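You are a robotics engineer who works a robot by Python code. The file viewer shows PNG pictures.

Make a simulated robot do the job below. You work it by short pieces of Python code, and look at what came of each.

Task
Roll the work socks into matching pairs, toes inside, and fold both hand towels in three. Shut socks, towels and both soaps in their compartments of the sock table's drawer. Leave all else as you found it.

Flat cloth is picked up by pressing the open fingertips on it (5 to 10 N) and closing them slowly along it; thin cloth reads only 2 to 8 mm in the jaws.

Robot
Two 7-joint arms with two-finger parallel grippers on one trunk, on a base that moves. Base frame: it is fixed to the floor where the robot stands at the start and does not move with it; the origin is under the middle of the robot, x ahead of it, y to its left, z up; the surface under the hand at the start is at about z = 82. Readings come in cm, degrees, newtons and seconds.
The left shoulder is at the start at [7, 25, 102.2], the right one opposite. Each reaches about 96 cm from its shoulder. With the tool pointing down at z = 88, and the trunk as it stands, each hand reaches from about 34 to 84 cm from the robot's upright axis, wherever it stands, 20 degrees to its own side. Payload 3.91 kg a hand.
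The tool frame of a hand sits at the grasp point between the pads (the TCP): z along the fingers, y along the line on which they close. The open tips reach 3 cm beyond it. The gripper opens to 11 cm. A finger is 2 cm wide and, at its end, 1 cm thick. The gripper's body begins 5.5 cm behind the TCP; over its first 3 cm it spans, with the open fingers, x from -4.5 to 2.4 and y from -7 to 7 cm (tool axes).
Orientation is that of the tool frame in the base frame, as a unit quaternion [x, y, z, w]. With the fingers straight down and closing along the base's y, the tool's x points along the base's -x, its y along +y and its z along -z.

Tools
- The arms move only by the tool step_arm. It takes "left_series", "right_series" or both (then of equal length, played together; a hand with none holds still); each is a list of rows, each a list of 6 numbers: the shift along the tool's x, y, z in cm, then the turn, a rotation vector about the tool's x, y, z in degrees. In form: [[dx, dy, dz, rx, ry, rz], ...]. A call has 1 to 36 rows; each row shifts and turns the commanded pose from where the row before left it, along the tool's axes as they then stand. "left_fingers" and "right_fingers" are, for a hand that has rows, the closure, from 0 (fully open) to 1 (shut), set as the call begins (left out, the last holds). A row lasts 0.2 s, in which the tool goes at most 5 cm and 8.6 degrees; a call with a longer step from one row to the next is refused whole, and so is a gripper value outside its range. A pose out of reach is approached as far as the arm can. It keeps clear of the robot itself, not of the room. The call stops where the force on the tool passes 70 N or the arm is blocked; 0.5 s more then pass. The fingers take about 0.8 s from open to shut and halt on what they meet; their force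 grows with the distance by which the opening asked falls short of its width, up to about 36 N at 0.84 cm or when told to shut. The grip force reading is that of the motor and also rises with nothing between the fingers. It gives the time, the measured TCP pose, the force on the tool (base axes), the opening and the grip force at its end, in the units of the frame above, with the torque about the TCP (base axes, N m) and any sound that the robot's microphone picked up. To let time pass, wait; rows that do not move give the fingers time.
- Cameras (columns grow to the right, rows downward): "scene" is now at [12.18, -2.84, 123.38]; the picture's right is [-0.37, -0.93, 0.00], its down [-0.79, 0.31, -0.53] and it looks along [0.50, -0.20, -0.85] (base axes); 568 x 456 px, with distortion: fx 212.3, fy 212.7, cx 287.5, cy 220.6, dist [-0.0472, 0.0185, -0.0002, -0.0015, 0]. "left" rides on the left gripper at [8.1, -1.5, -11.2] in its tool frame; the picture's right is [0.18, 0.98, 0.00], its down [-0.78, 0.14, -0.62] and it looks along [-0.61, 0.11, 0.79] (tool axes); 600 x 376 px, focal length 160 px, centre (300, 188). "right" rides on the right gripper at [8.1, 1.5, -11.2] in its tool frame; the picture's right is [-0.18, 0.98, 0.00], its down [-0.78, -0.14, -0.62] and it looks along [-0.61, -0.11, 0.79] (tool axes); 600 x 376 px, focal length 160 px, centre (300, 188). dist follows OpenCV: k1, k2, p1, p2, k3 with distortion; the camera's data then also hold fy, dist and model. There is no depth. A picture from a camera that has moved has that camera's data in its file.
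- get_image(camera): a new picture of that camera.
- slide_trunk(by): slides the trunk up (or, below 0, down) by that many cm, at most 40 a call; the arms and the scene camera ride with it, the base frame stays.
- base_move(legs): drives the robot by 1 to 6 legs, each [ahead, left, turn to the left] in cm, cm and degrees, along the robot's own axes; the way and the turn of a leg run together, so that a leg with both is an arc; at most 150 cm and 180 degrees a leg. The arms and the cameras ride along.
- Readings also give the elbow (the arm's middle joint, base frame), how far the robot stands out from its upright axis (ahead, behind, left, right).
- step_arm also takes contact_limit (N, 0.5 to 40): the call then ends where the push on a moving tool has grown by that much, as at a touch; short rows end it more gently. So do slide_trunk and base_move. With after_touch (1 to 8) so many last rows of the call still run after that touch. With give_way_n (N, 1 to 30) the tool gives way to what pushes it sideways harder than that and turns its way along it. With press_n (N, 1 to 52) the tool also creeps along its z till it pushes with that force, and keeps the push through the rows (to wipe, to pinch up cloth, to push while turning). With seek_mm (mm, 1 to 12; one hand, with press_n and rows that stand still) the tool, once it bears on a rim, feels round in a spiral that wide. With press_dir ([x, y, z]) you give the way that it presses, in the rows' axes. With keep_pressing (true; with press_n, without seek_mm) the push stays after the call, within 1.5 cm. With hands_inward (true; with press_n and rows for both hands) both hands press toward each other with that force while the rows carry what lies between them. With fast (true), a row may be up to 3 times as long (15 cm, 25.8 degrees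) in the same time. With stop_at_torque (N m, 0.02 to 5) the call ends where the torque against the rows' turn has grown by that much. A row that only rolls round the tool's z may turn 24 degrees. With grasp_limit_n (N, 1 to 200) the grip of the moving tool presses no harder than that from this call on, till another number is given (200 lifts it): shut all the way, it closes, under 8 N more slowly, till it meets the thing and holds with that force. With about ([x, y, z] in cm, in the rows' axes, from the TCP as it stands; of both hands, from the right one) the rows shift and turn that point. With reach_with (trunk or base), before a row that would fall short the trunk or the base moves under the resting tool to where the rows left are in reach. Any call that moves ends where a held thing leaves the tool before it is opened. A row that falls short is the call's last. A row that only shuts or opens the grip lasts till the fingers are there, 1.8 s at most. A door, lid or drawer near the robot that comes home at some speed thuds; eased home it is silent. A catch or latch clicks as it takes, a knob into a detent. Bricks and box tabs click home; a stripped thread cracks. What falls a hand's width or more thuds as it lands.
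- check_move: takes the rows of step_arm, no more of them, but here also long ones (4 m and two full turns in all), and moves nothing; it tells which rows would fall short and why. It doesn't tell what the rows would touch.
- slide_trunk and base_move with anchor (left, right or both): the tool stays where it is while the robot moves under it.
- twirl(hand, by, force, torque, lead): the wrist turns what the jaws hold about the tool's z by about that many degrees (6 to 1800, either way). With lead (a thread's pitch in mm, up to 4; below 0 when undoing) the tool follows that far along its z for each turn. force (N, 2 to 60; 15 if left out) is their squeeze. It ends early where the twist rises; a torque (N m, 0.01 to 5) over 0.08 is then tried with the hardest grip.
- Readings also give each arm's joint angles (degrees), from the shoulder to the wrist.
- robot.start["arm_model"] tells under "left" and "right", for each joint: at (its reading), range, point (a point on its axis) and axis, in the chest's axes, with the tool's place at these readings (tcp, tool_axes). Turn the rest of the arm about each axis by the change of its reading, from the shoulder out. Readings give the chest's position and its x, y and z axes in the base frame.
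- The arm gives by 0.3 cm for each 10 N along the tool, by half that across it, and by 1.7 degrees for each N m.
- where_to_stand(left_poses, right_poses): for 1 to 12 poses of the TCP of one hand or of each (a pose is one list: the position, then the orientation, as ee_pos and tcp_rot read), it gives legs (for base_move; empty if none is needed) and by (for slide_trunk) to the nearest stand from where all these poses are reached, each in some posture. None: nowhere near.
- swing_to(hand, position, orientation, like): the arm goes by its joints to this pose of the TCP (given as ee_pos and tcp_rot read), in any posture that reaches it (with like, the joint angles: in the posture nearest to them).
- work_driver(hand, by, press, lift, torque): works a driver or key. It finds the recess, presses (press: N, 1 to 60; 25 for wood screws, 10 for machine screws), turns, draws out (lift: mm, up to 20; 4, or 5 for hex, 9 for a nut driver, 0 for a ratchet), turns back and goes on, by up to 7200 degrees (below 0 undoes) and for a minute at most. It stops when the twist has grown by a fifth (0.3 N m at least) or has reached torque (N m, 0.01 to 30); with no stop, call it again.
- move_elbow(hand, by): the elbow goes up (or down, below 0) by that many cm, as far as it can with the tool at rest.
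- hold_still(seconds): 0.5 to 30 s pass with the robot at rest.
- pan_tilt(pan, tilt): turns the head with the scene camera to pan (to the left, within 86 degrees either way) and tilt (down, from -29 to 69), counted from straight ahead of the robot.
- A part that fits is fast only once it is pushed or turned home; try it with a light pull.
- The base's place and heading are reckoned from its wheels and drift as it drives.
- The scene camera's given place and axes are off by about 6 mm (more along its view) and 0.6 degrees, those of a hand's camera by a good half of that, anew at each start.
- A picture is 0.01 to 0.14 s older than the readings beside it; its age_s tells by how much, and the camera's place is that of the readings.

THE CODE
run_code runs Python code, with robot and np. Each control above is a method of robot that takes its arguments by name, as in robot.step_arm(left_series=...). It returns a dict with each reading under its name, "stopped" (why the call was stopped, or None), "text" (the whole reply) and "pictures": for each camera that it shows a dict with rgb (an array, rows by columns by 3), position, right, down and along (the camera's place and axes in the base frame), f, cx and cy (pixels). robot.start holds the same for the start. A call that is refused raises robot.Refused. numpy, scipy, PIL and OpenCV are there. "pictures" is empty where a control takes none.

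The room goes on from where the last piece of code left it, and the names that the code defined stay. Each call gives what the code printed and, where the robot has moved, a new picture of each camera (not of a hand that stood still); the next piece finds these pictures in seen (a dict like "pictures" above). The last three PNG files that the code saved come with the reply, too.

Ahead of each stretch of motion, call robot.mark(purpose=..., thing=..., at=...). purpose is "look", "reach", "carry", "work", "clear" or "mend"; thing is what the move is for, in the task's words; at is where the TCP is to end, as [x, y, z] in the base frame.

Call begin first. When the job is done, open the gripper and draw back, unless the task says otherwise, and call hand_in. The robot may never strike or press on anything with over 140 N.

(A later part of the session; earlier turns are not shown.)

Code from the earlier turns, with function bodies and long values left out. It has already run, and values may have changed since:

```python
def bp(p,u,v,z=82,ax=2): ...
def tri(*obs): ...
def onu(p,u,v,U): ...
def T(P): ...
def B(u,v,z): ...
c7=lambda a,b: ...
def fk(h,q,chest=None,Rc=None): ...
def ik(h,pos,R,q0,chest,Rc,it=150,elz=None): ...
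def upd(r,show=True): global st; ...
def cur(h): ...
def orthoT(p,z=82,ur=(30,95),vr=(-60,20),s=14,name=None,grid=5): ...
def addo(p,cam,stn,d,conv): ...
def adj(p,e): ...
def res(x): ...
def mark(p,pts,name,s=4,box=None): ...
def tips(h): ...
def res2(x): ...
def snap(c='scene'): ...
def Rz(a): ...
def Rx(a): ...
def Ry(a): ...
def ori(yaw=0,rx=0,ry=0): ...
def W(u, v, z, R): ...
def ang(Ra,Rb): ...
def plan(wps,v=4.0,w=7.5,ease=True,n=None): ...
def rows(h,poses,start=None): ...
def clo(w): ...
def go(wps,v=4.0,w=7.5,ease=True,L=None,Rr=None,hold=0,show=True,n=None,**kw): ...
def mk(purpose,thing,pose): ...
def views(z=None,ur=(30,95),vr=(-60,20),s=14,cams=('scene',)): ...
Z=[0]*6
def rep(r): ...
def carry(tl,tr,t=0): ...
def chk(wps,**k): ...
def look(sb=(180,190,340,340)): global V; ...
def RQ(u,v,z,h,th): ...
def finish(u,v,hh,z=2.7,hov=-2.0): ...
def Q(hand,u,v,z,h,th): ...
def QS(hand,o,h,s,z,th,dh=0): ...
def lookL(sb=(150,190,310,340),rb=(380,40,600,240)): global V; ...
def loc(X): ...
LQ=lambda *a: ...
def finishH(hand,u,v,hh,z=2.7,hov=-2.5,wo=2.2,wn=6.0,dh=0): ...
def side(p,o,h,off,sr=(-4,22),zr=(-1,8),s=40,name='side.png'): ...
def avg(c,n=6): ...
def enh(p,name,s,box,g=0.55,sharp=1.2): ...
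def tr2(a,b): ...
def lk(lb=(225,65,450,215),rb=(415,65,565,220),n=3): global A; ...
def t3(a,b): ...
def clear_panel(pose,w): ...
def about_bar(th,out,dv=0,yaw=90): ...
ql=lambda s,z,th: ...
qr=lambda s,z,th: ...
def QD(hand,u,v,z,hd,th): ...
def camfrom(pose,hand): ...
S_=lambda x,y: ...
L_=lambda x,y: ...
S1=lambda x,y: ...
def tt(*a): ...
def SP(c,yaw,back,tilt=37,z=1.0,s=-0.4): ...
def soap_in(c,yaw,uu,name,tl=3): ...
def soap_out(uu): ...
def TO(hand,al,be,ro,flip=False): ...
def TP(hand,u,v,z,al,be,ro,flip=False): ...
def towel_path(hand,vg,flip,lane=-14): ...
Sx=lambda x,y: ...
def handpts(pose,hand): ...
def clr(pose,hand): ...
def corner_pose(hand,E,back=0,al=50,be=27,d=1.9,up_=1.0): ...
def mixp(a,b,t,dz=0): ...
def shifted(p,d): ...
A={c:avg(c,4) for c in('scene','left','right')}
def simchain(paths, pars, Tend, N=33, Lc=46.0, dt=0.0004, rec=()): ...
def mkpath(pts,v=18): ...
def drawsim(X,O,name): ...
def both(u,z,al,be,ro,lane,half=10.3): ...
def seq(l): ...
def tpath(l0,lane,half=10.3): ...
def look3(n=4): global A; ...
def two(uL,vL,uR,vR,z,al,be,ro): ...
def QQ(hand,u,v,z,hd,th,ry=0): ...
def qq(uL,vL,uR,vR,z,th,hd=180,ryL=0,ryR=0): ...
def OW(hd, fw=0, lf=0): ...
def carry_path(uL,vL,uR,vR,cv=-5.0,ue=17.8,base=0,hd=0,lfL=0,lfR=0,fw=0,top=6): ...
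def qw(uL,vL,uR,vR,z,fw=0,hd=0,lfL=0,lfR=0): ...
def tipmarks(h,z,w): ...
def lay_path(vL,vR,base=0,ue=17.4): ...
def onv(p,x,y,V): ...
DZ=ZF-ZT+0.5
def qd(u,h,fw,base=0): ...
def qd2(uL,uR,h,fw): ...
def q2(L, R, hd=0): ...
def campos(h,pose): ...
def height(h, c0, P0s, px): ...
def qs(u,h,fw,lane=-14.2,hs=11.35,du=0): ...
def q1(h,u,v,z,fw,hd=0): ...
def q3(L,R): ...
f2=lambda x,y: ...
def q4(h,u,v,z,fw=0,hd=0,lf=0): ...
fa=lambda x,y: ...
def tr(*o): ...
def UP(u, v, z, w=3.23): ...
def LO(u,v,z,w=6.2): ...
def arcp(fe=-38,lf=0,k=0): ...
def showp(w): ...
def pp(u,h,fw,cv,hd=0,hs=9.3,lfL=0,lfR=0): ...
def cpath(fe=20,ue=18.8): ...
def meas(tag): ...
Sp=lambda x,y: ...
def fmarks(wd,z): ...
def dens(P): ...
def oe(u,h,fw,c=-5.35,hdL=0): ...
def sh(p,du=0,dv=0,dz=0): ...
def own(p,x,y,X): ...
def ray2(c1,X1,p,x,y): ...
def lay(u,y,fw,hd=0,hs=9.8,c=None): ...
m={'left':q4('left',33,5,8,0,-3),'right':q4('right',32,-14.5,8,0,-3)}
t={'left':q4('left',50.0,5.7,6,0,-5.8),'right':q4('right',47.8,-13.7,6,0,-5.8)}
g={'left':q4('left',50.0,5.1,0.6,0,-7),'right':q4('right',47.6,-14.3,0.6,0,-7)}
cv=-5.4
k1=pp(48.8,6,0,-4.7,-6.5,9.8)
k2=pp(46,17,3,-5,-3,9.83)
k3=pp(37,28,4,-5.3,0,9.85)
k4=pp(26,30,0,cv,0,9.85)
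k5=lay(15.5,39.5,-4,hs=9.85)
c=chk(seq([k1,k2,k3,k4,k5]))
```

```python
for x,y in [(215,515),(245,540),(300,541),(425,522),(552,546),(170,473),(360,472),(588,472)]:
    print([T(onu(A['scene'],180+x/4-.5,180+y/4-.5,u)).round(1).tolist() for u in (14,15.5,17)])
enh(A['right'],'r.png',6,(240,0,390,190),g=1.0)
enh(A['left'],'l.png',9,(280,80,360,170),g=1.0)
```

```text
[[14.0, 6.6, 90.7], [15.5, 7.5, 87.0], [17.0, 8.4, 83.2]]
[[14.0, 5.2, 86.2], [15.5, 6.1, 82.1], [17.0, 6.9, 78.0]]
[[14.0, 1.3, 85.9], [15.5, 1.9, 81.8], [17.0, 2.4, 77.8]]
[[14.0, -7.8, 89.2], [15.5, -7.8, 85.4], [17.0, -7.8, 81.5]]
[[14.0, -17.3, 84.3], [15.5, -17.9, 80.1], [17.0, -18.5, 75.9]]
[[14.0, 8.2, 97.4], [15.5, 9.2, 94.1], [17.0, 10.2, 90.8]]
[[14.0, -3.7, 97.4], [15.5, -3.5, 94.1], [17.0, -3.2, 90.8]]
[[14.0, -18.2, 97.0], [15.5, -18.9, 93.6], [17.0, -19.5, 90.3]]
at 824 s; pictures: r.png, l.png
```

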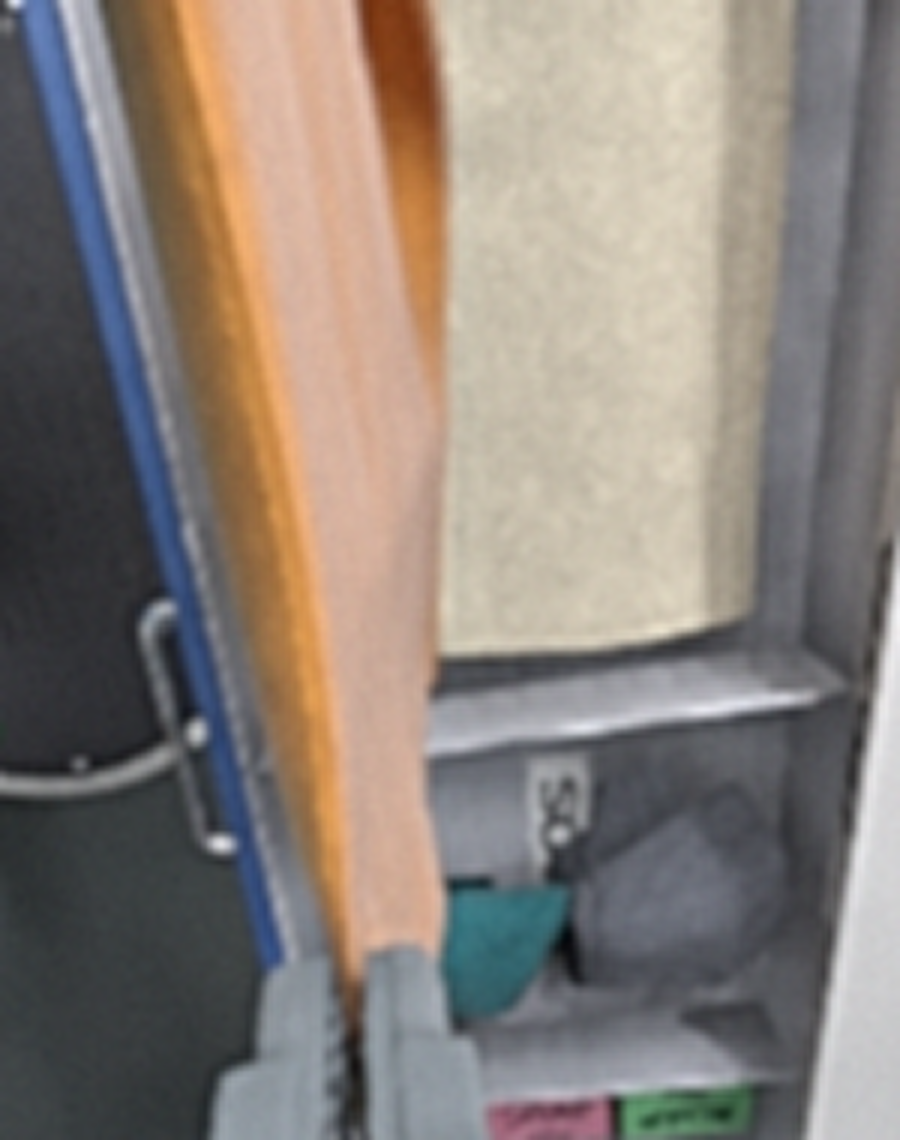

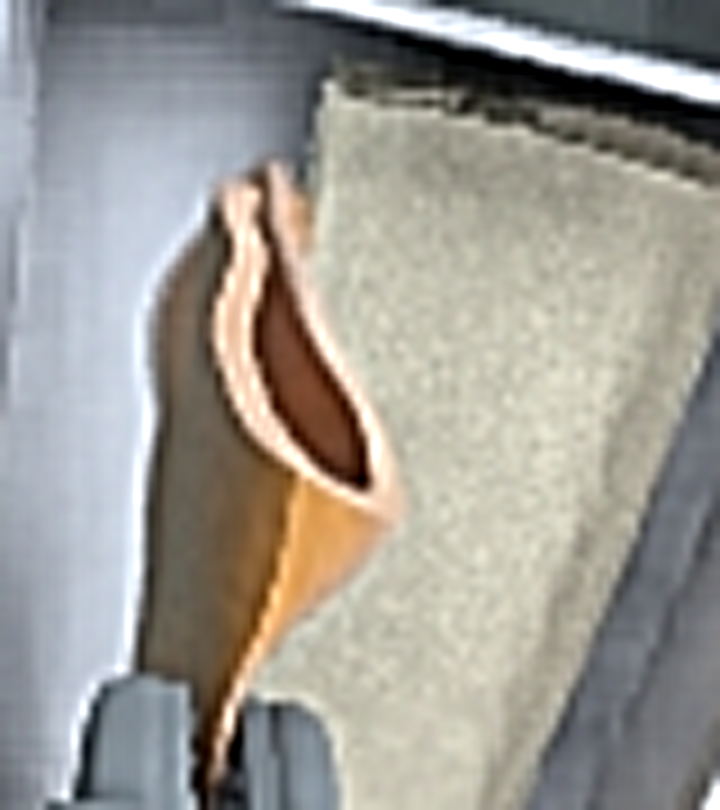

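```python
cv=-5.5
ph1=[lay(14.3,31.5,-5,hs=9.85),lay(16.5,29.2,-5,hs=9.85),lay(21,27.7,-4,hs=9.85),lay(25,25.0,-3,hs=9.85)]
mk('work','orange hand towel',lay(18,3.6,14)['right'])
go(seq(ph1),v=1.4)
look3(3)
enh(A['scene'],'s.png',6,(210,230,360,370),g=0.8)
enh(A['left'],'l.png',6,(220,50,370,200),g=0.9)
enh(A['right'],'r.png',4,(170,0,400,200),g=1.0)
```

```text
t 827.9 stopped None
  left tip [25.    4.32 95.01] z [-0.05 -0.   -1.  ] y [ 1.   -0.   -0.05] F [-0.5, 0.3, -0.1] w 0.44 g 13.0 q [78, 37, -88, 116, 81, -90, -11] el [ 17.  40. 118.]
  right tip [ 24.94 -15.33  95.53] z [-0.06 -0.01 -1.  ] y [ 1.   -0.   -0.06] F [-0.3, 0.7, 0.3] w 0.44 g 10.6 q [81, 32, -91, 114, -97, 88, -8] el [ 19. -52. 120.]
at 828 s; pictures: scene, right, left, s.png, l.png, r.png
```

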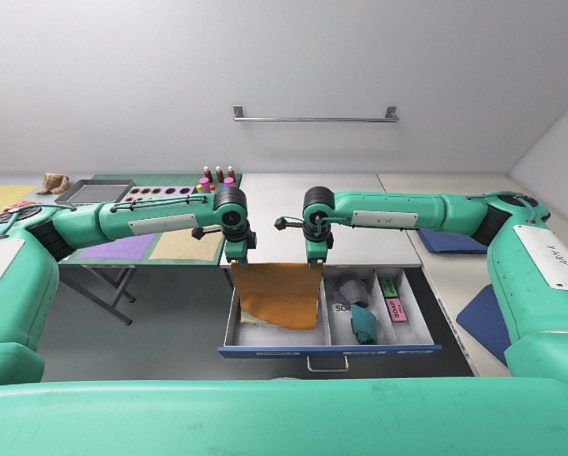

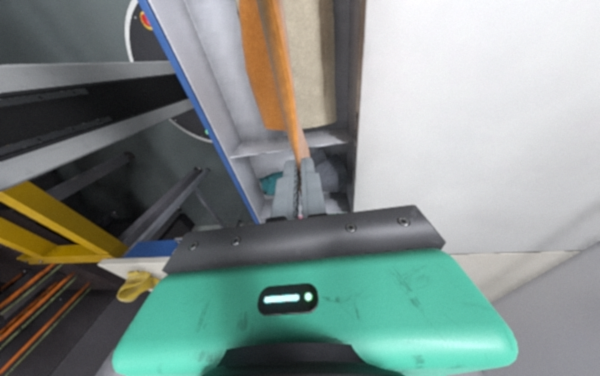

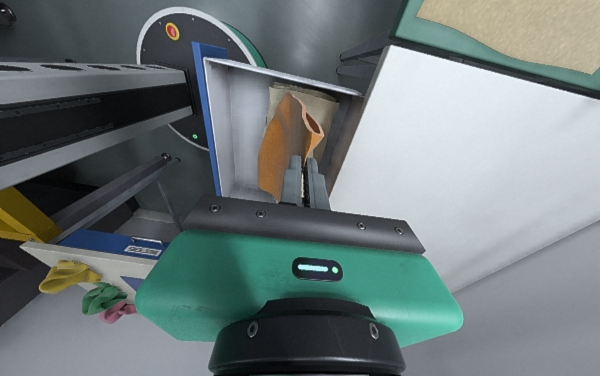

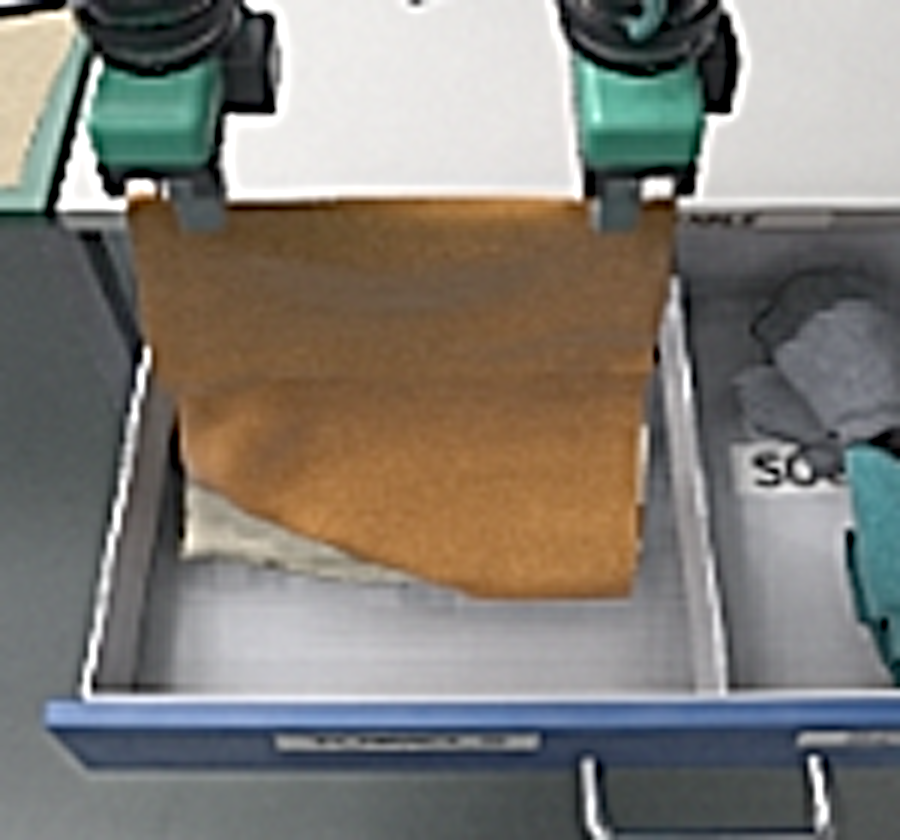

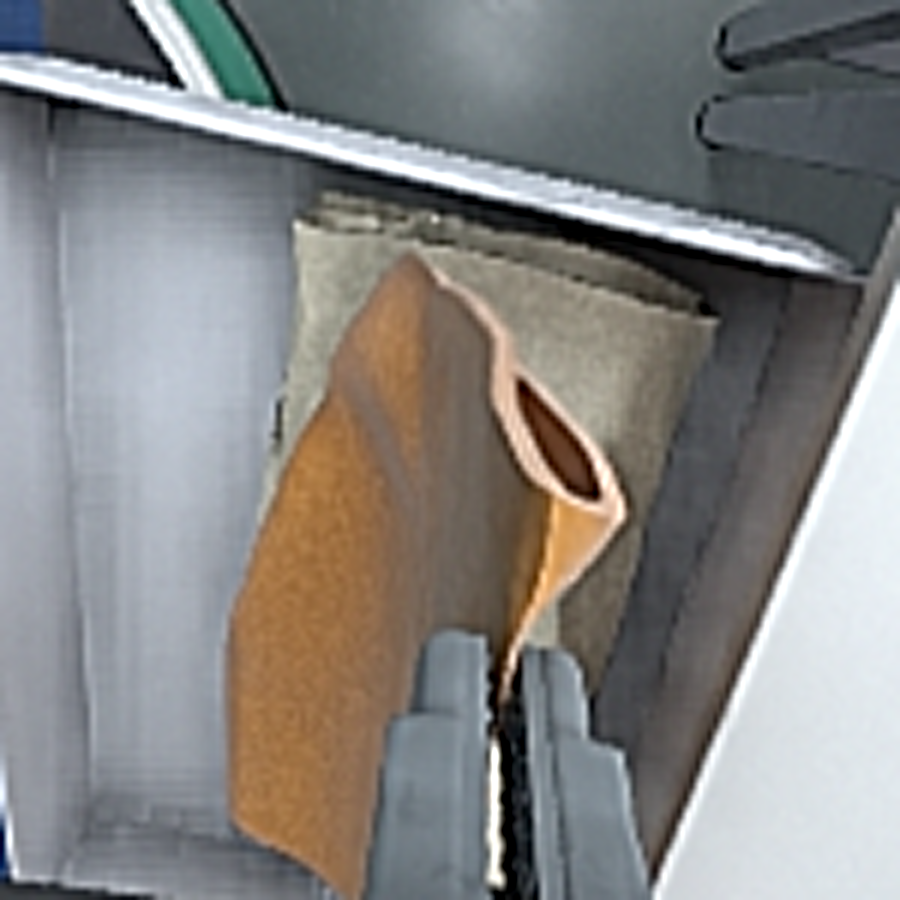

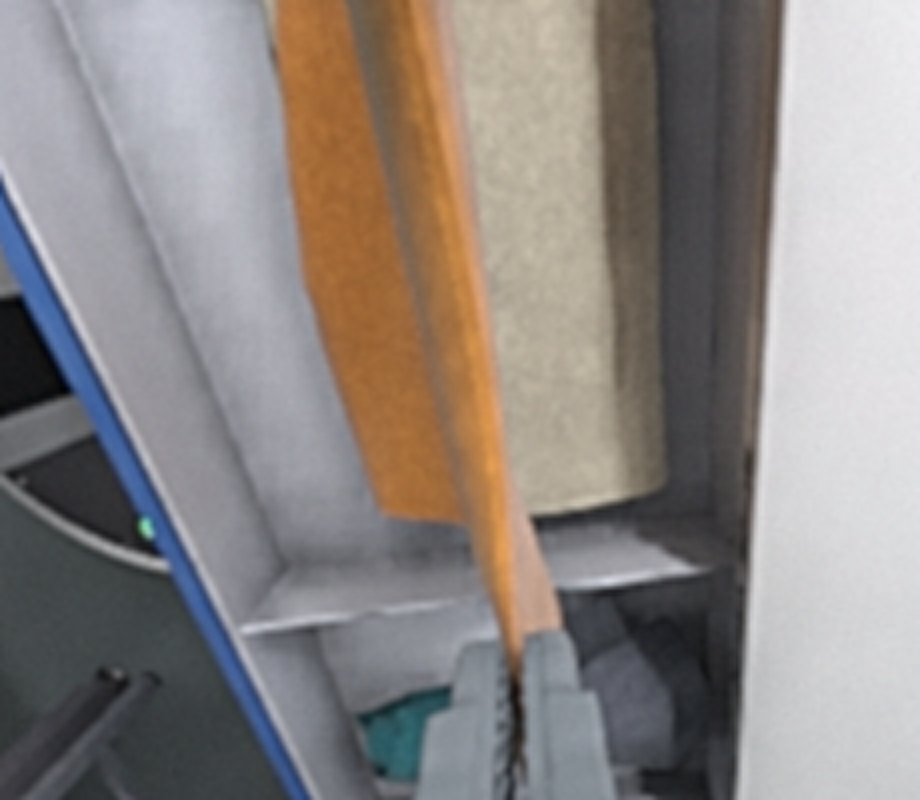

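```python
X,e=tri((A['left'],220+415/6-.5,50+255/6-.5),(A['scene'],210+187/6-.5,230+475/6-.5)); print(T(X).round(1),e)
for x,y in [(187,478),(260,517),(340,552),(410,578),(475,597),(630,597)]:
    print('S',[T(bp(A['scene'],210+x/6-.5,230+y/6-.5,z)).round(1).tolist() for z in (70.3,71.5,73)])
for x,y in [(415,255),(345,335),(325,405),(270,510),(230,630),(232,820)]:
    print('L',[T(bp(A['left'],220+x/6-.5,50+y/6-.5,z)).round(1).tolist() for z in (70.3,71.5,73)])
```

```text
[20.8  7.9 73.7] [0.24, 0.24]
S [[21.8, 8.8, 70.3], [21.4, 8.5, 71.5], [20.8, 8.2, 73.0]]
S [[19.4, 4.1, 70.3], [19.0, 3.9, 71.5], [18.5, 3.6, 73.0]]
S [[17.4, -0.9, 70.3], [17.0, -1.0, 71.5], [16.5, -1.1, 73.0]]
S [[15.8, -5.1, 70.3], [15.5, -5.1, 71.5], [15.0, -5.1, 73.0]]
S [[14.7, -8.8, 70.3], [14.4, -8.8, 71.5], [13.9, -8.8, 73.0]]
S [[14.6, -17.8, 70.3], [14.2, -17.7, 71.5], [13.8, -17.5, 73.0]]
L [[20.6, 7.2, 70.3], [20.8, 7.4, 71.5], [20.9, 7.6, 73.0]]
L [[18.4, 4.2, 70.3], [18.6, 4.5, 71.5], [18.8, 4.8, 73.0]]
L [[17.9, 1.6, 70.3], [18.1, 2.0, 71.5], [18.3, 2.4, 73.0]]
L [[16.0, -2.9, 70.3], [16.2, -2.4, 71.5], [16.5, -1.8, 73.0]]
L [[14.4, -8.7, 70.3], [14.7, -8.1, 71.5], [15.1, -7.3, 73.0]]
L [[14.7, -19.5, 70.3], [15.0, -18.6, 71.5], [15.4, -17.3, 73.0]]
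at 828 s; pictures: none, as the robot has not moved
```

```python
def lay2(u,y,fw,dl=0,dy=0):
    return {'left':q4('left',u+dl,cv+9.85,DZ+y+dy,fw),'right':q4('right',u,cv-9.85,DZ+y,fw)}
rd=[lay2(21.5,29.3,-5),lay2(15,31.5,-10),lay2(10.2,30.3,-16,-0.3,-0.5)]
rd2=[lay2(11.2,27.5,-15,-0.5,-0.8),lay2(13.8,25.0,-11,-0.5,-1.0),lay2(18.5,24.9,-7,0,-1.0),lay2(25.3,24.9,-3,0.8,-0.8)]
c=chk(seq(rd+rd2))
if 'every row' in c['text']:
    mk('mend','orange hand towel',rd2[-1]['right'])
    go(seq(rd),v=1.6,hold=3,show=False)
    look3(2); enh(A['left'],'r.png',7,(250,60,370,190),g=0.9)
    go(seq(rd2),v=1.2)
    look3(3)
    enh(A['scene'],'s.png',6,(210,230,360,370),g=0.8)
    enh(A['left'],'l.png',6,(220,50,370,200),g=0.9)
```

```text
11 rows: every row is in reach
t 836.9 stopped None
  left tip [25.98  4.32 94.07] z [-0.06 -0.   -1.  ] y [ 1.   -0.   -0.06] F [-0.3, 0.0, -0.3] w 0.42 g 13.0 q [77, 37, -88, 114, 81, -89, -13] el [ 17.  40. 118.]
  right tip [ 25.29 -15.3   95.32] z [-0.06 -0.   -1.  ] y [ 1.    0.   -0.06] F [-0.2, 0.7, 0.3] w 0.44 g 10.4 q [80, 32, -91, 113, -97, 88, -8] el [ 19. -52. 119.]
at 837 s; pictures: scene, right, left, r.png, s.png, l.png
```

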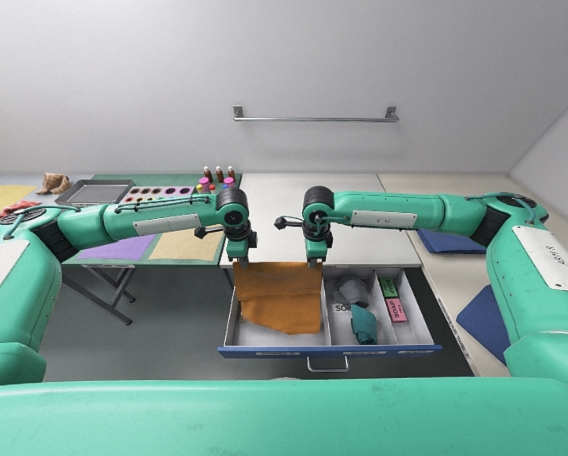

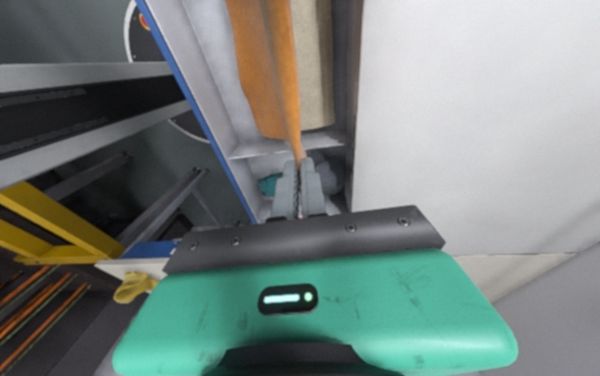

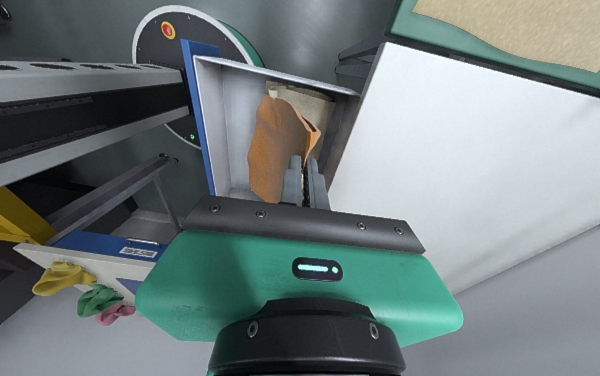

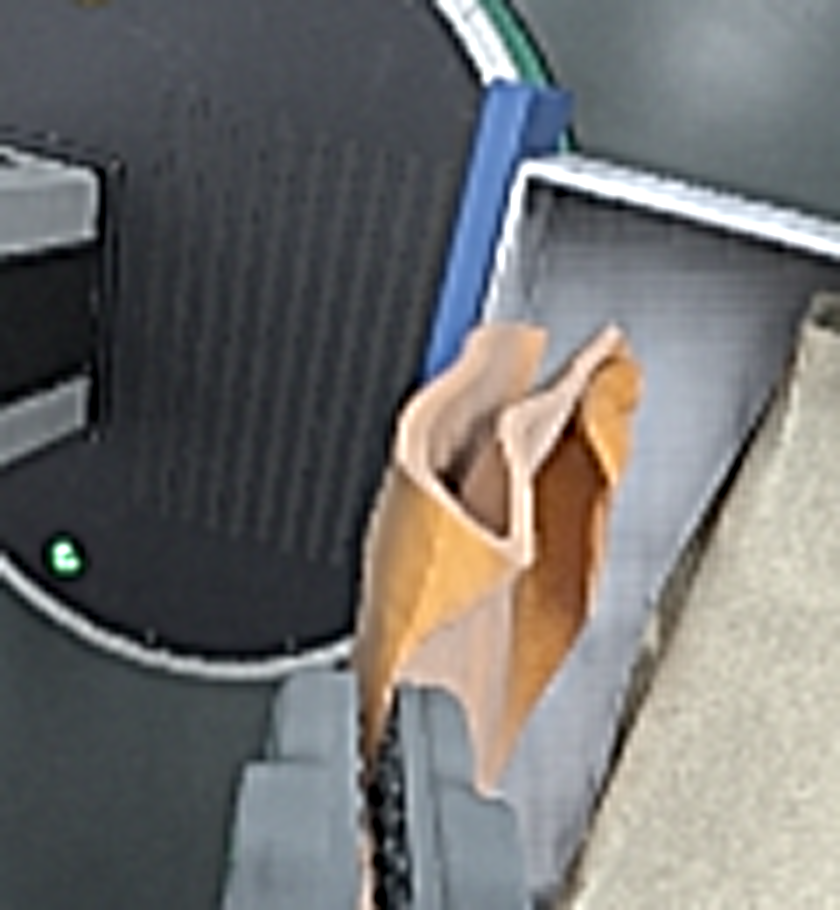

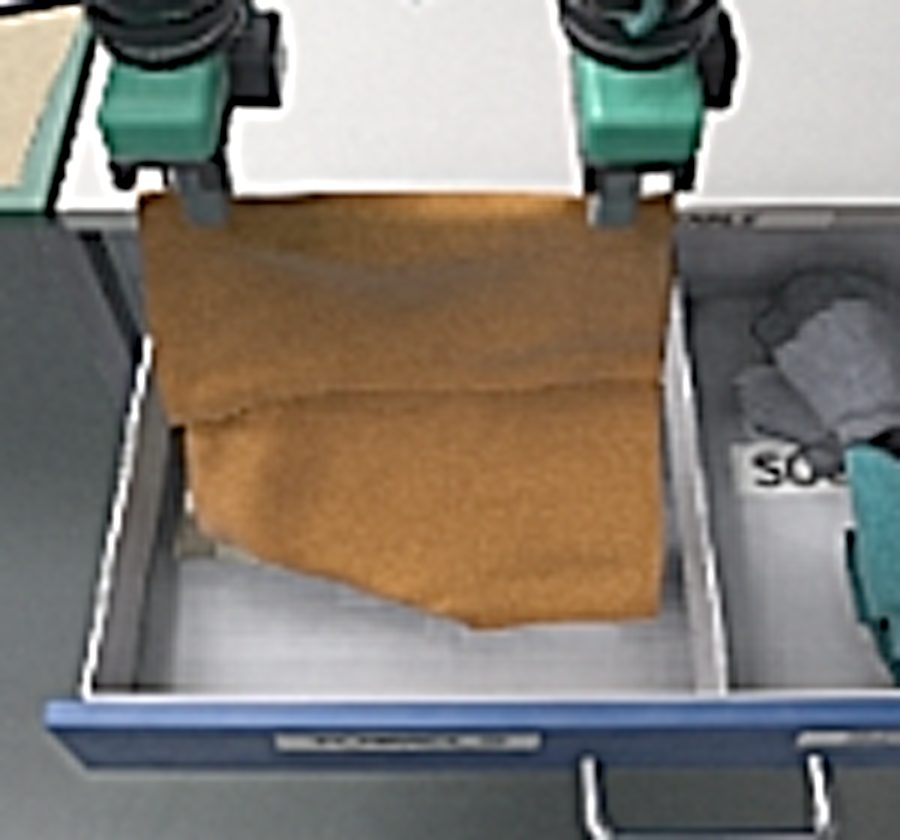

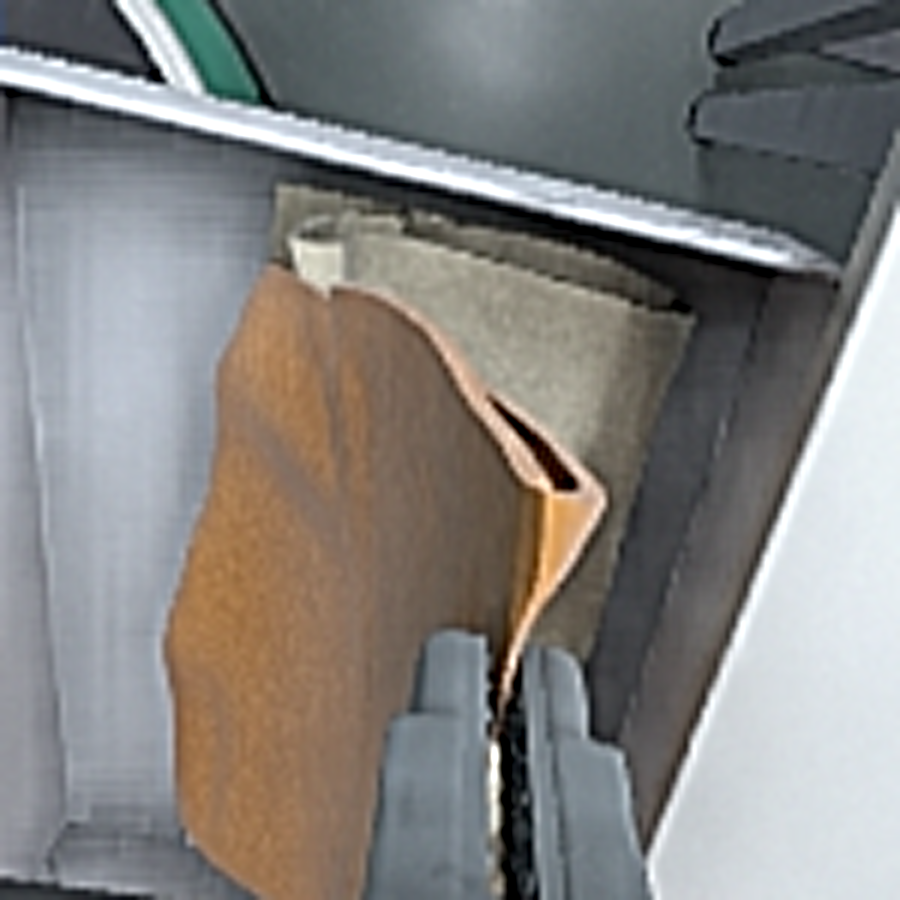

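```python
for nm,pts in (('orange',[(270,265),(220,370),(205,490),(165,640),(185,835)]),('beige O corner',[(277,186)]),('beige crease',[(290,240),(345,243),(330,290)]),('beige rear',[(695,318)])):
    for x,y in pts: print(nm,[T(bp(A['left'],220+x/6-.5,50+y/6-.5,z)).round(1).tolist() for z in (70.2,71.5,73)])
for x,y in [(197,525),(250,557),(340,580),(475,628),(660,615)]:
    print('S',[T(bp(A['scene'],210+x/6-.5,230+y/6-.5,z)).round(1).tolist() for z in (70.2,71.5,73)])
look3(8)
enh(A['left'],'l.png',14,(245,70,315,125),g=0.8,sharp=0.8)
enh(A['scene'],'s.png',14,(228,290,288,335),g=0.7,sharp=0.8)
enh(A['right'],'r.png',5,(200,0,380,190),g=1.0)
```

```text
orange [[16.8, 6.1, 70.2], [17.1, 6.3, 71.5], [17.4, 6.6, 73.0]]
orange [[15.1, 2.3, 70.2], [15.4, 2.7, 71.5], [15.8, 3.1, 73.0]]
orange [[14.5, -2.3, 70.2], [14.9, -1.8, 71.5], [15.3, -1.2, 73.0]]
orange [[12.8, -9.4, 70.2], [13.2, -8.6, 71.5], [13.7, -7.8, 73.0]]
orange [[13.6, -20.4, 70.2], [14.0, -19.3, 71.5], [14.4, -18.0, 73.0]]
beige O corner [[16.9, 8.5, 70.2], [17.2, 8.6, 71.5], [17.5, 8.7, 73.0]]
beige crease [[17.4, 7.0, 70.2], [17.7, 7.2, 71.5], [18.0, 7.4, 73.0]]
beige crease [[19.3, 7.3, 70.2], [19.5, 7.4, 71.5], [19.7, 7.6, 73.0]]
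beige crease [[18.9, 5.7, 70.2], [19.1, 6.0, 71.5], [19.4, 6.2, 73.0]]
beige rear [[31.8, 7.3, 70.2], [31.5, 7.4, 71.5], [31.3, 7.6, 73.0]]
S [[19.0, 7.8, 70.2], [18.6, 7.6, 71.5], [18.0, 7.3, 73.0]]
S [[17.1, 4.4, 70.2], [16.7, 4.2, 71.5], [16.2, 4.0, 73.0]]
S [[15.8, -1.0, 70.2], [15.4, -1.1, 71.5], [14.9, -1.2, 73.0]]
S [[13.1, -8.8, 70.2], [12.7, -8.8, 71.5], [12.3, -8.8, 73.0]]
S [[13.6, -19.5, 70.2], [13.2, -19.3, 71.5], [12.8, -19.1, 73.0]]
at 838 s; pictures: l.png, s.png, r.png
```

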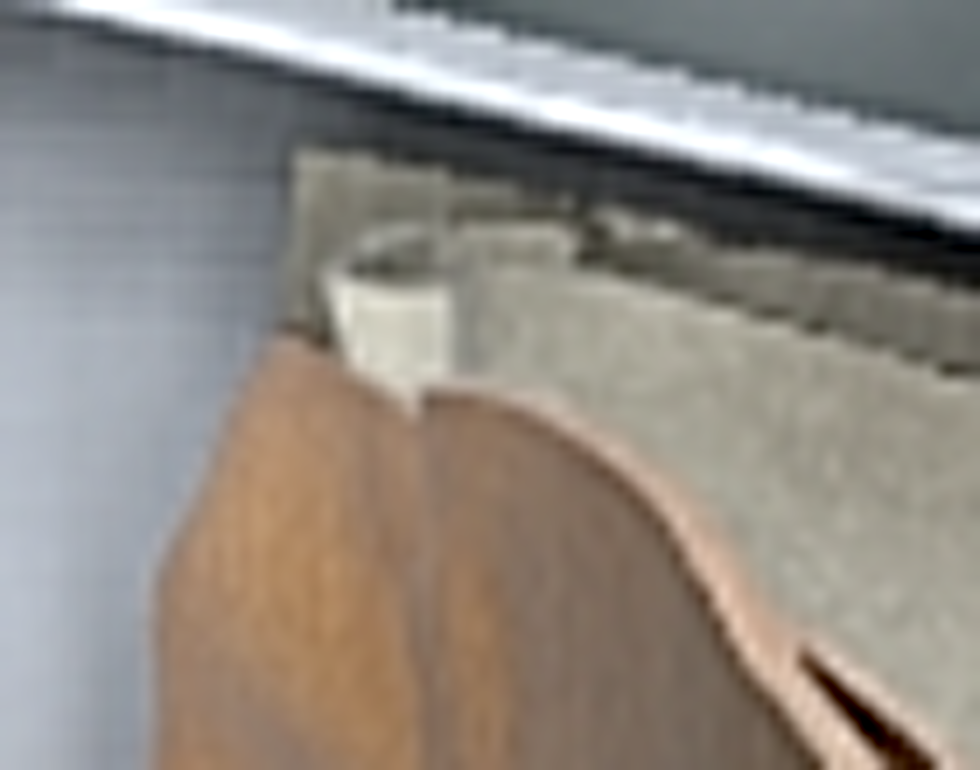

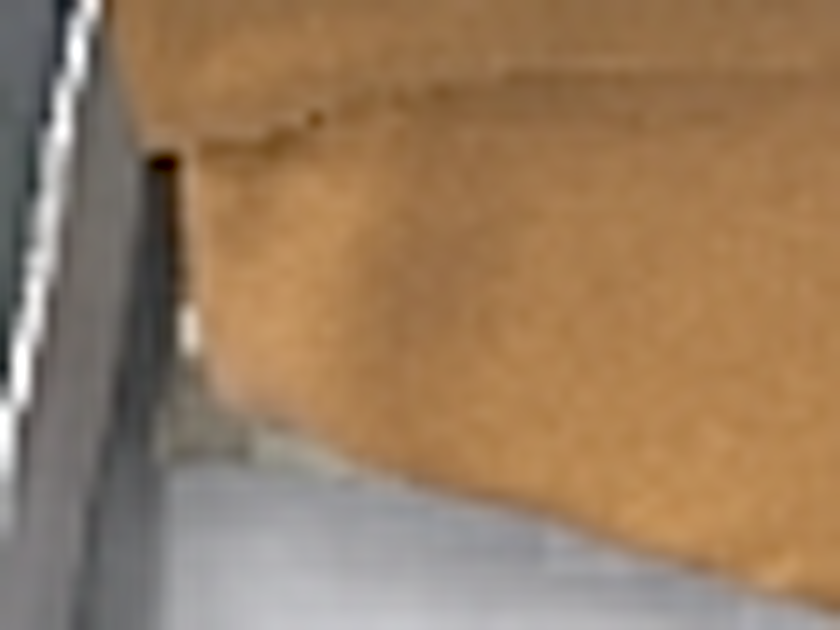

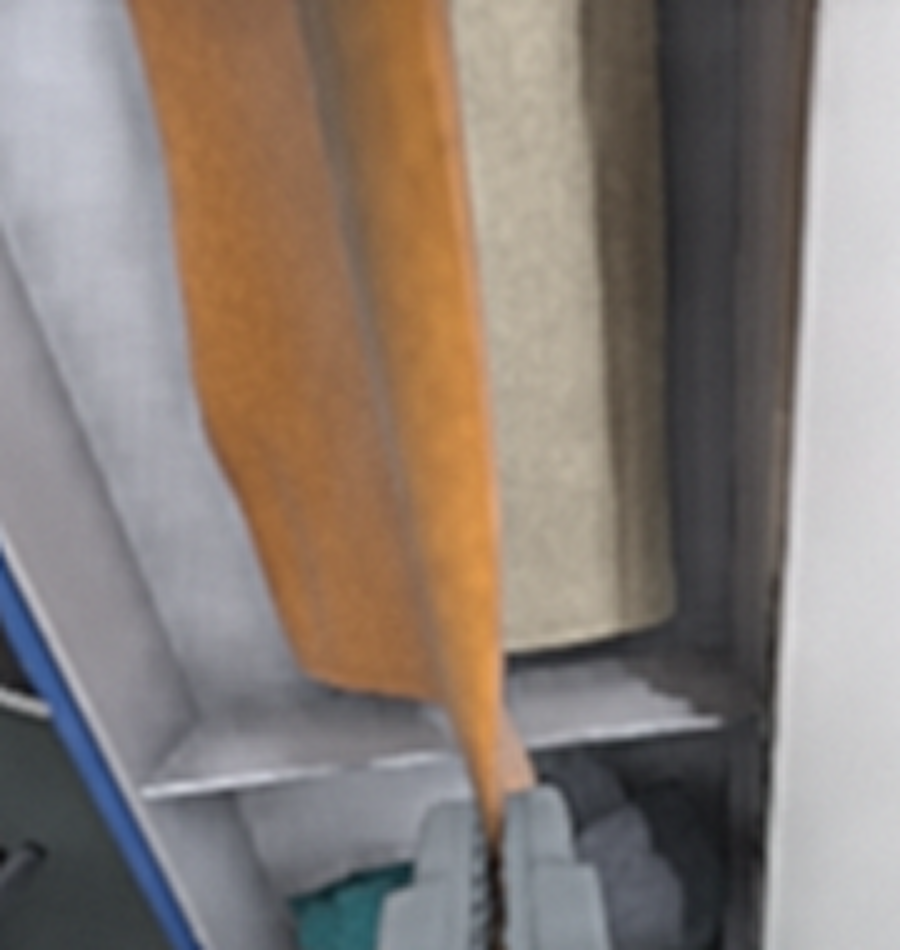

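```python
cv=-5.7
p=[lay2(25.4,22.3,-2,0.2,-0.6),lay2(26.3,19.2,-1,0.1,-0.3),lay2(28.0,16.5,0)]
mk('work','orange hand towel',lay2(16,3.6,9)['right'])
go(seq(p),v=1.2)
look3(5)
enh(A['scene'],'s.png',6,(210,230,360,370),g=0.8)
enh(A['left'],'l.png',7,(200,50,350,190),g=0.8)
enh(A['right'],'r.png',4,(150,0,400,200),g=1.0)
```

```text
t 839.8 stopped None
  left tip [27.99  4.13 86.51] z [-0. -0. -1.] y [ 1. -0. -0.] F [-0.4, 0.2, -0.1] w 0.42 g 12.6 q [72, 35, -93, 109, 71, -82, -15] el [ 17.  39. 114.]
  right tip [ 28.05 -15.57  87.01] z [-0. -0. -1.] y [ 1.  0. -0.] F [-0.4, 0.7, 0.5] w 0.44 g 10.2 q [75, 30, -96, 107, -107, 81, -12] el [ 18. -51. 116.]
at 840 s; pictures: scene, right, left, s.png, l.png, r.png
```

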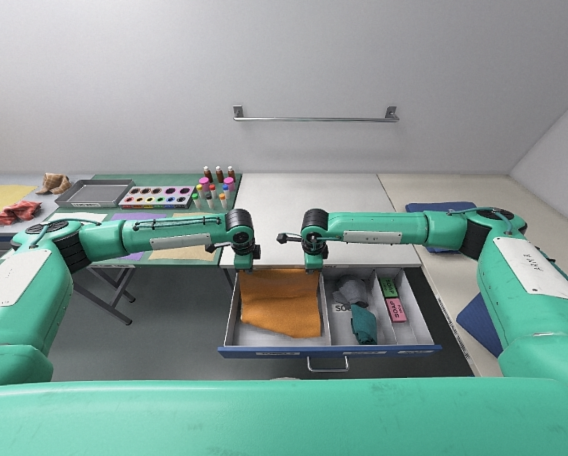

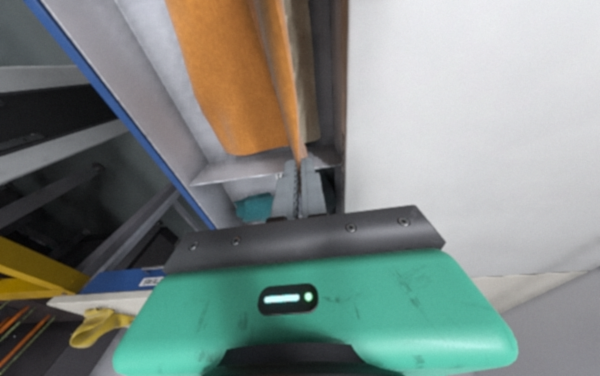

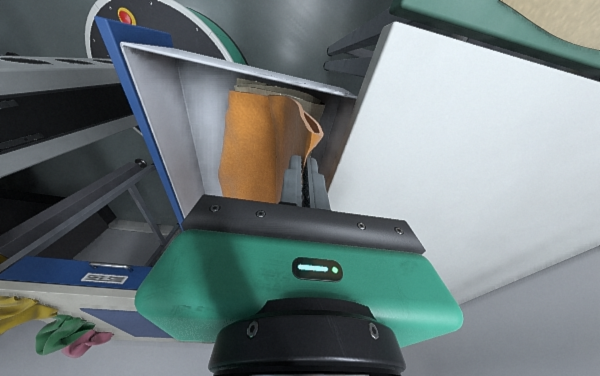

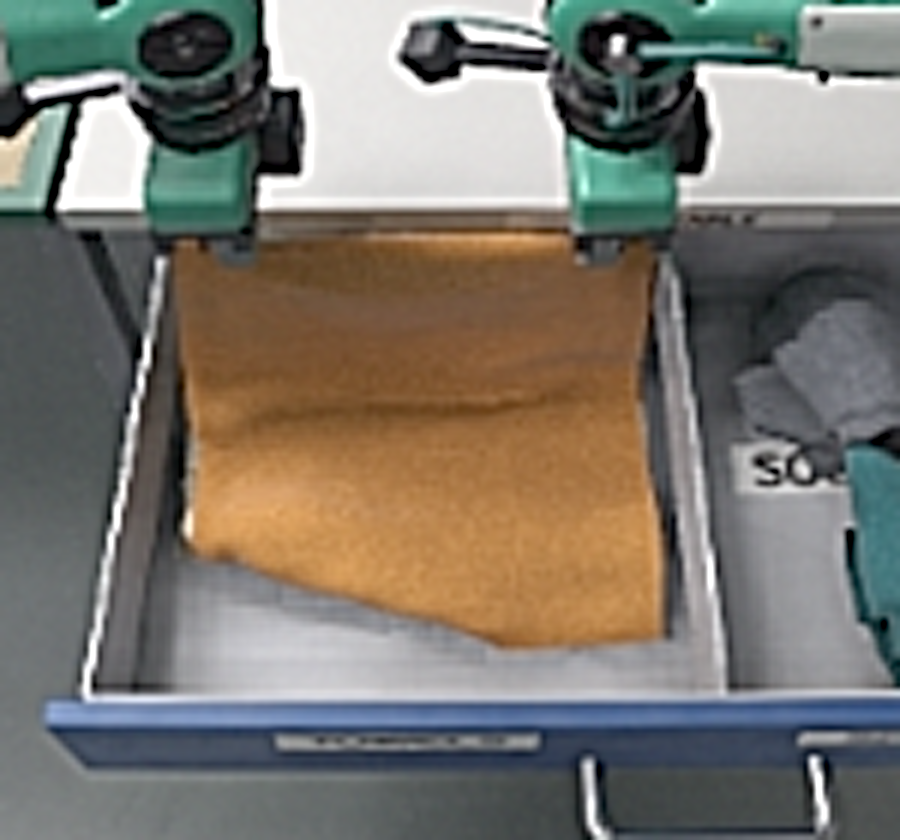

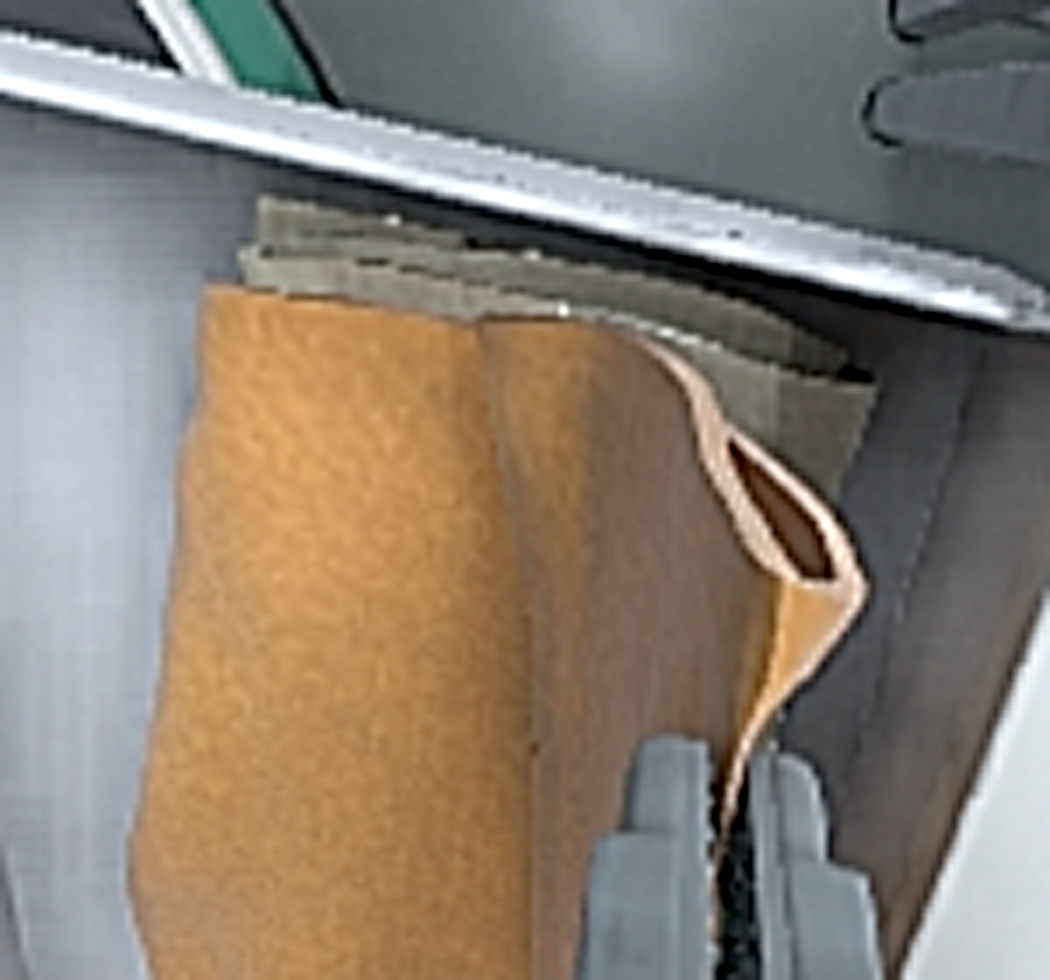

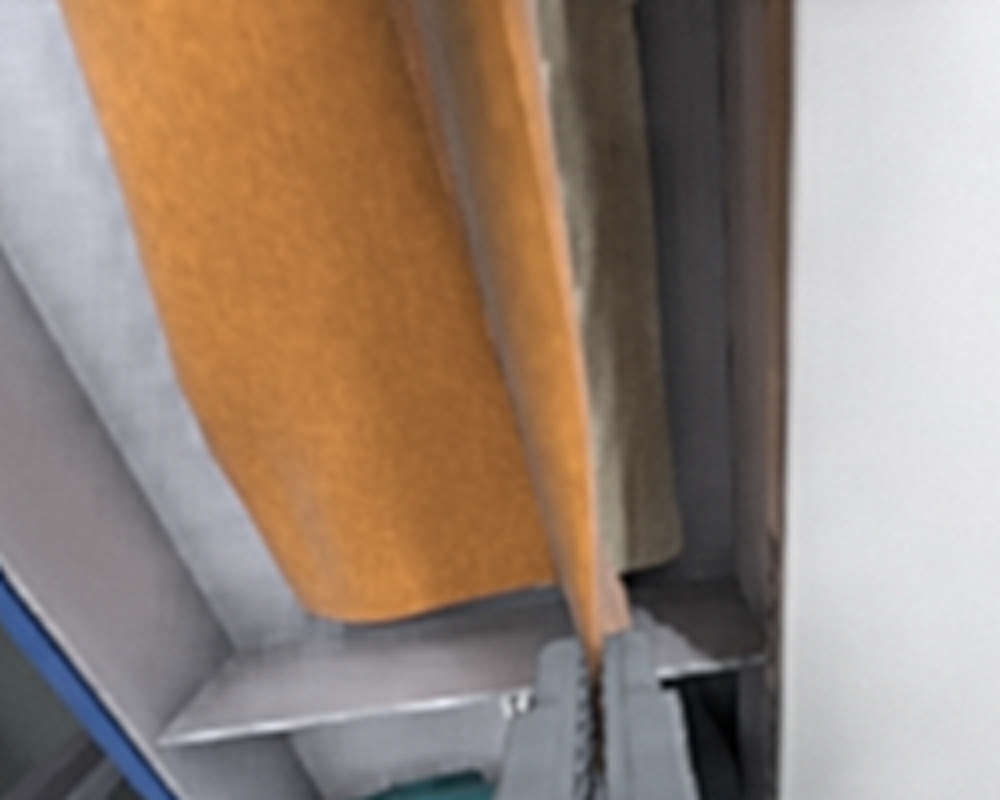

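```python
for x,y in [(195,550),(300,583),(400,615),(505,647),(665,637)]:
    print('S edge',[T(bp(A['scene'],210+x/6-.5,230+y/6-.5,z)).round(1).tolist() for z in (70.2,71.5,73)])
for x,y in [(207,290),(180,470),(160,700),(130,860)]:
    print('L edge',[T(bp(A['left'],200+x/7-.5,50+y/7-.5,z)).round(1).tolist() for z in (70.2,71.5,73)])
for x,y in [(62,0),(180,380),(310,610)]:
    print('R edge',[T(bp(A['right'],150+x/4-.5,y/4-.5,z)).round(1).tolist() for z in (70.2,71.5,73)])
for x,y in [(205,442),(280,415),(400,403),(520,402),(630,392)]:
    print('S I',[T(bp(A['scene'],210+x/6-.5,230+y/6-.5,z)).round(1).tolist() for z in (71.5,72.5,73.5)])
for x,y in [(480,325),(500,480),(530,650),(532,900)]:
    print('L I',[T(bp(A['left'],200+x/7-.5,50+y/7-.5,z)).round(1).tolist() for z in (71.5,72.5,73.5)])
for x,y in [(395,0),(450,190),(495,360),(530,500)]:
    print('R I',[T(bp(A['right'],150+x/4-.5,y/4-.5,z)).round(1).tolist() for z in (71.5,72.5,73.5)])
```

```text
S edge [[17.6, 7.7, 70.2], [17.1, 7.5, 71.5], [16.6, 7.2, 73.0]]
S edge [[15.7, 1.4, 70.2], [15.2, 1.2, 71.5], [14.8, 1.0, 73.0]]
S edge [[13.8, -4.5, 70.2], [13.5, -4.6, 71.5], [13.0, -4.6, 73.0]]
S edge [[12.1, -10.5, 70.2], [11.7, -10.4, 71.5], [11.3, -10.4, 73.0]]
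S edge [[12.4, -19.6, 70.2], [12.1, -19.4, 71.5], [11.7, -19.2, 73.0]]
L edge [[15.7, 6.5, 70.2], [16.1, 6.7, 71.5], [16.6, 7.0, 73.0]]
L edge [[14.6, 2.3, 70.2], [15.1, 2.7, 71.5], [15.7, 3.2, 73.0]]
L edge [[13.4, -4.4, 70.2], [13.9, -3.7, 71.5], [14.6, -2.9, 73.0]]
L edge [[11.8, -10.3, 70.2], [12.4, -9.3, 71.5], [13.1, -8.2, 73.0]]
R edge [[13.7, 1.7, 70.2], [14.3, 1.3, 71.5], [15.1, 0.8, 73.0]]
R edge [[11.3, -8.5, 70.2], [12.1, -8.5, 71.5], [13.0, -8.4, 73.0]]
R edge [[12.0, -19.1, 70.2], [12.8, -18.6, 71.5], [13.6, -18.0, 73.0]]
S I [[23.6, 7.7, 71.5], [23.1, 7.5, 72.5], [22.7, 7.3, 73.5]]
S I [[25.3, 3.2, 71.5], [24.8, 3.1, 72.5], [24.4, 2.9, 73.5]]
S I [[26.0, -4.3, 71.5], [25.5, -4.3, 72.5], [25.1, -4.4, 73.5]]
S I [[26.0, -11.8, 71.5], [25.5, -11.8, 72.5], [25.1, -11.7, 73.5]]
S I [[26.5, -18.9, 71.5], [26.1, -18.7, 72.5], [25.6, -18.6, 73.5]]
L I [[22.2, 7.1, 71.5], [22.4, 7.3, 72.5], [22.5, 7.5, 73.5]]
L I [[22.9, 3.8, 71.5], [23.0, 4.1, 72.5], [23.1, 4.4, 73.5]]
L I [[24.0, -0.4, 71.5], [24.1, 0.0, 72.5], [24.2, 0.5, 73.5]]
L I [[24.7, -8.6, 71.5], [24.8, -7.9, 72.5], [24.9, -7.2, 73.5]]
R I [[24.2, -0.5, 71.5], [24.4, -0.8, 72.5], [24.6, -1.0, 73.5]]
R I [[24.5, -4.9, 71.5], [24.7, -5.0, 72.5], [24.8, -5.1, 73.5]]
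R I [[24.6, -10.0, 71.5], [24.8, -9.9, 72.5], [25.0, -9.8, 73.5]]
R I [[24.7, -15.4, 71.5], [24.9, -15.1, 72.5], [25.0, -14.8, 73.5]]
at 840 s; pictures: none, as the robot has not moved
```

```python
p=[lay2(25.2,16.0,3),lay2(22.8,13.2,7),lay2(19.6,9.0,12),lay2(16.0,4.4,10,0.4)]
c=chk(seq(p))
go(seq(p),v=1.2)
look3(5)
enh(A['scene'],'s.png',6,(210,230,360,370),g=0.8)
enh(A['left'],'l.png',5,(220,60,430,220),g=0.8)
enh(A['right'],'r.png',3,(150,0,480,240),g=1.0)
```

```text
6 rows: every row is in reach
t 843.8 stopped None
  left tip [16.48  4.17 74.44] z [ 0.18 -0.   -0.98] y [0.98 0.   0.18] F [-0.4, -0.1, 0.5] w 0.42 g 12.7 q [57, 36, -105, 119, 38, -76, 5] el [ 12.  40. 107.]
  right tip [ 16.02 -15.57  75.  ] z [ 0.18 -0.   -0.98] y [ 0.98 -0.    0.18] F [-0.4, 1.0, 0.7] w 0.44 g 10.6 q [61, 30, -109, 118, -140, 77, 10] el [ 15. -51. 107.]
at 844 s; pictures: scene, right, left, s.png, l.png, r.png
```

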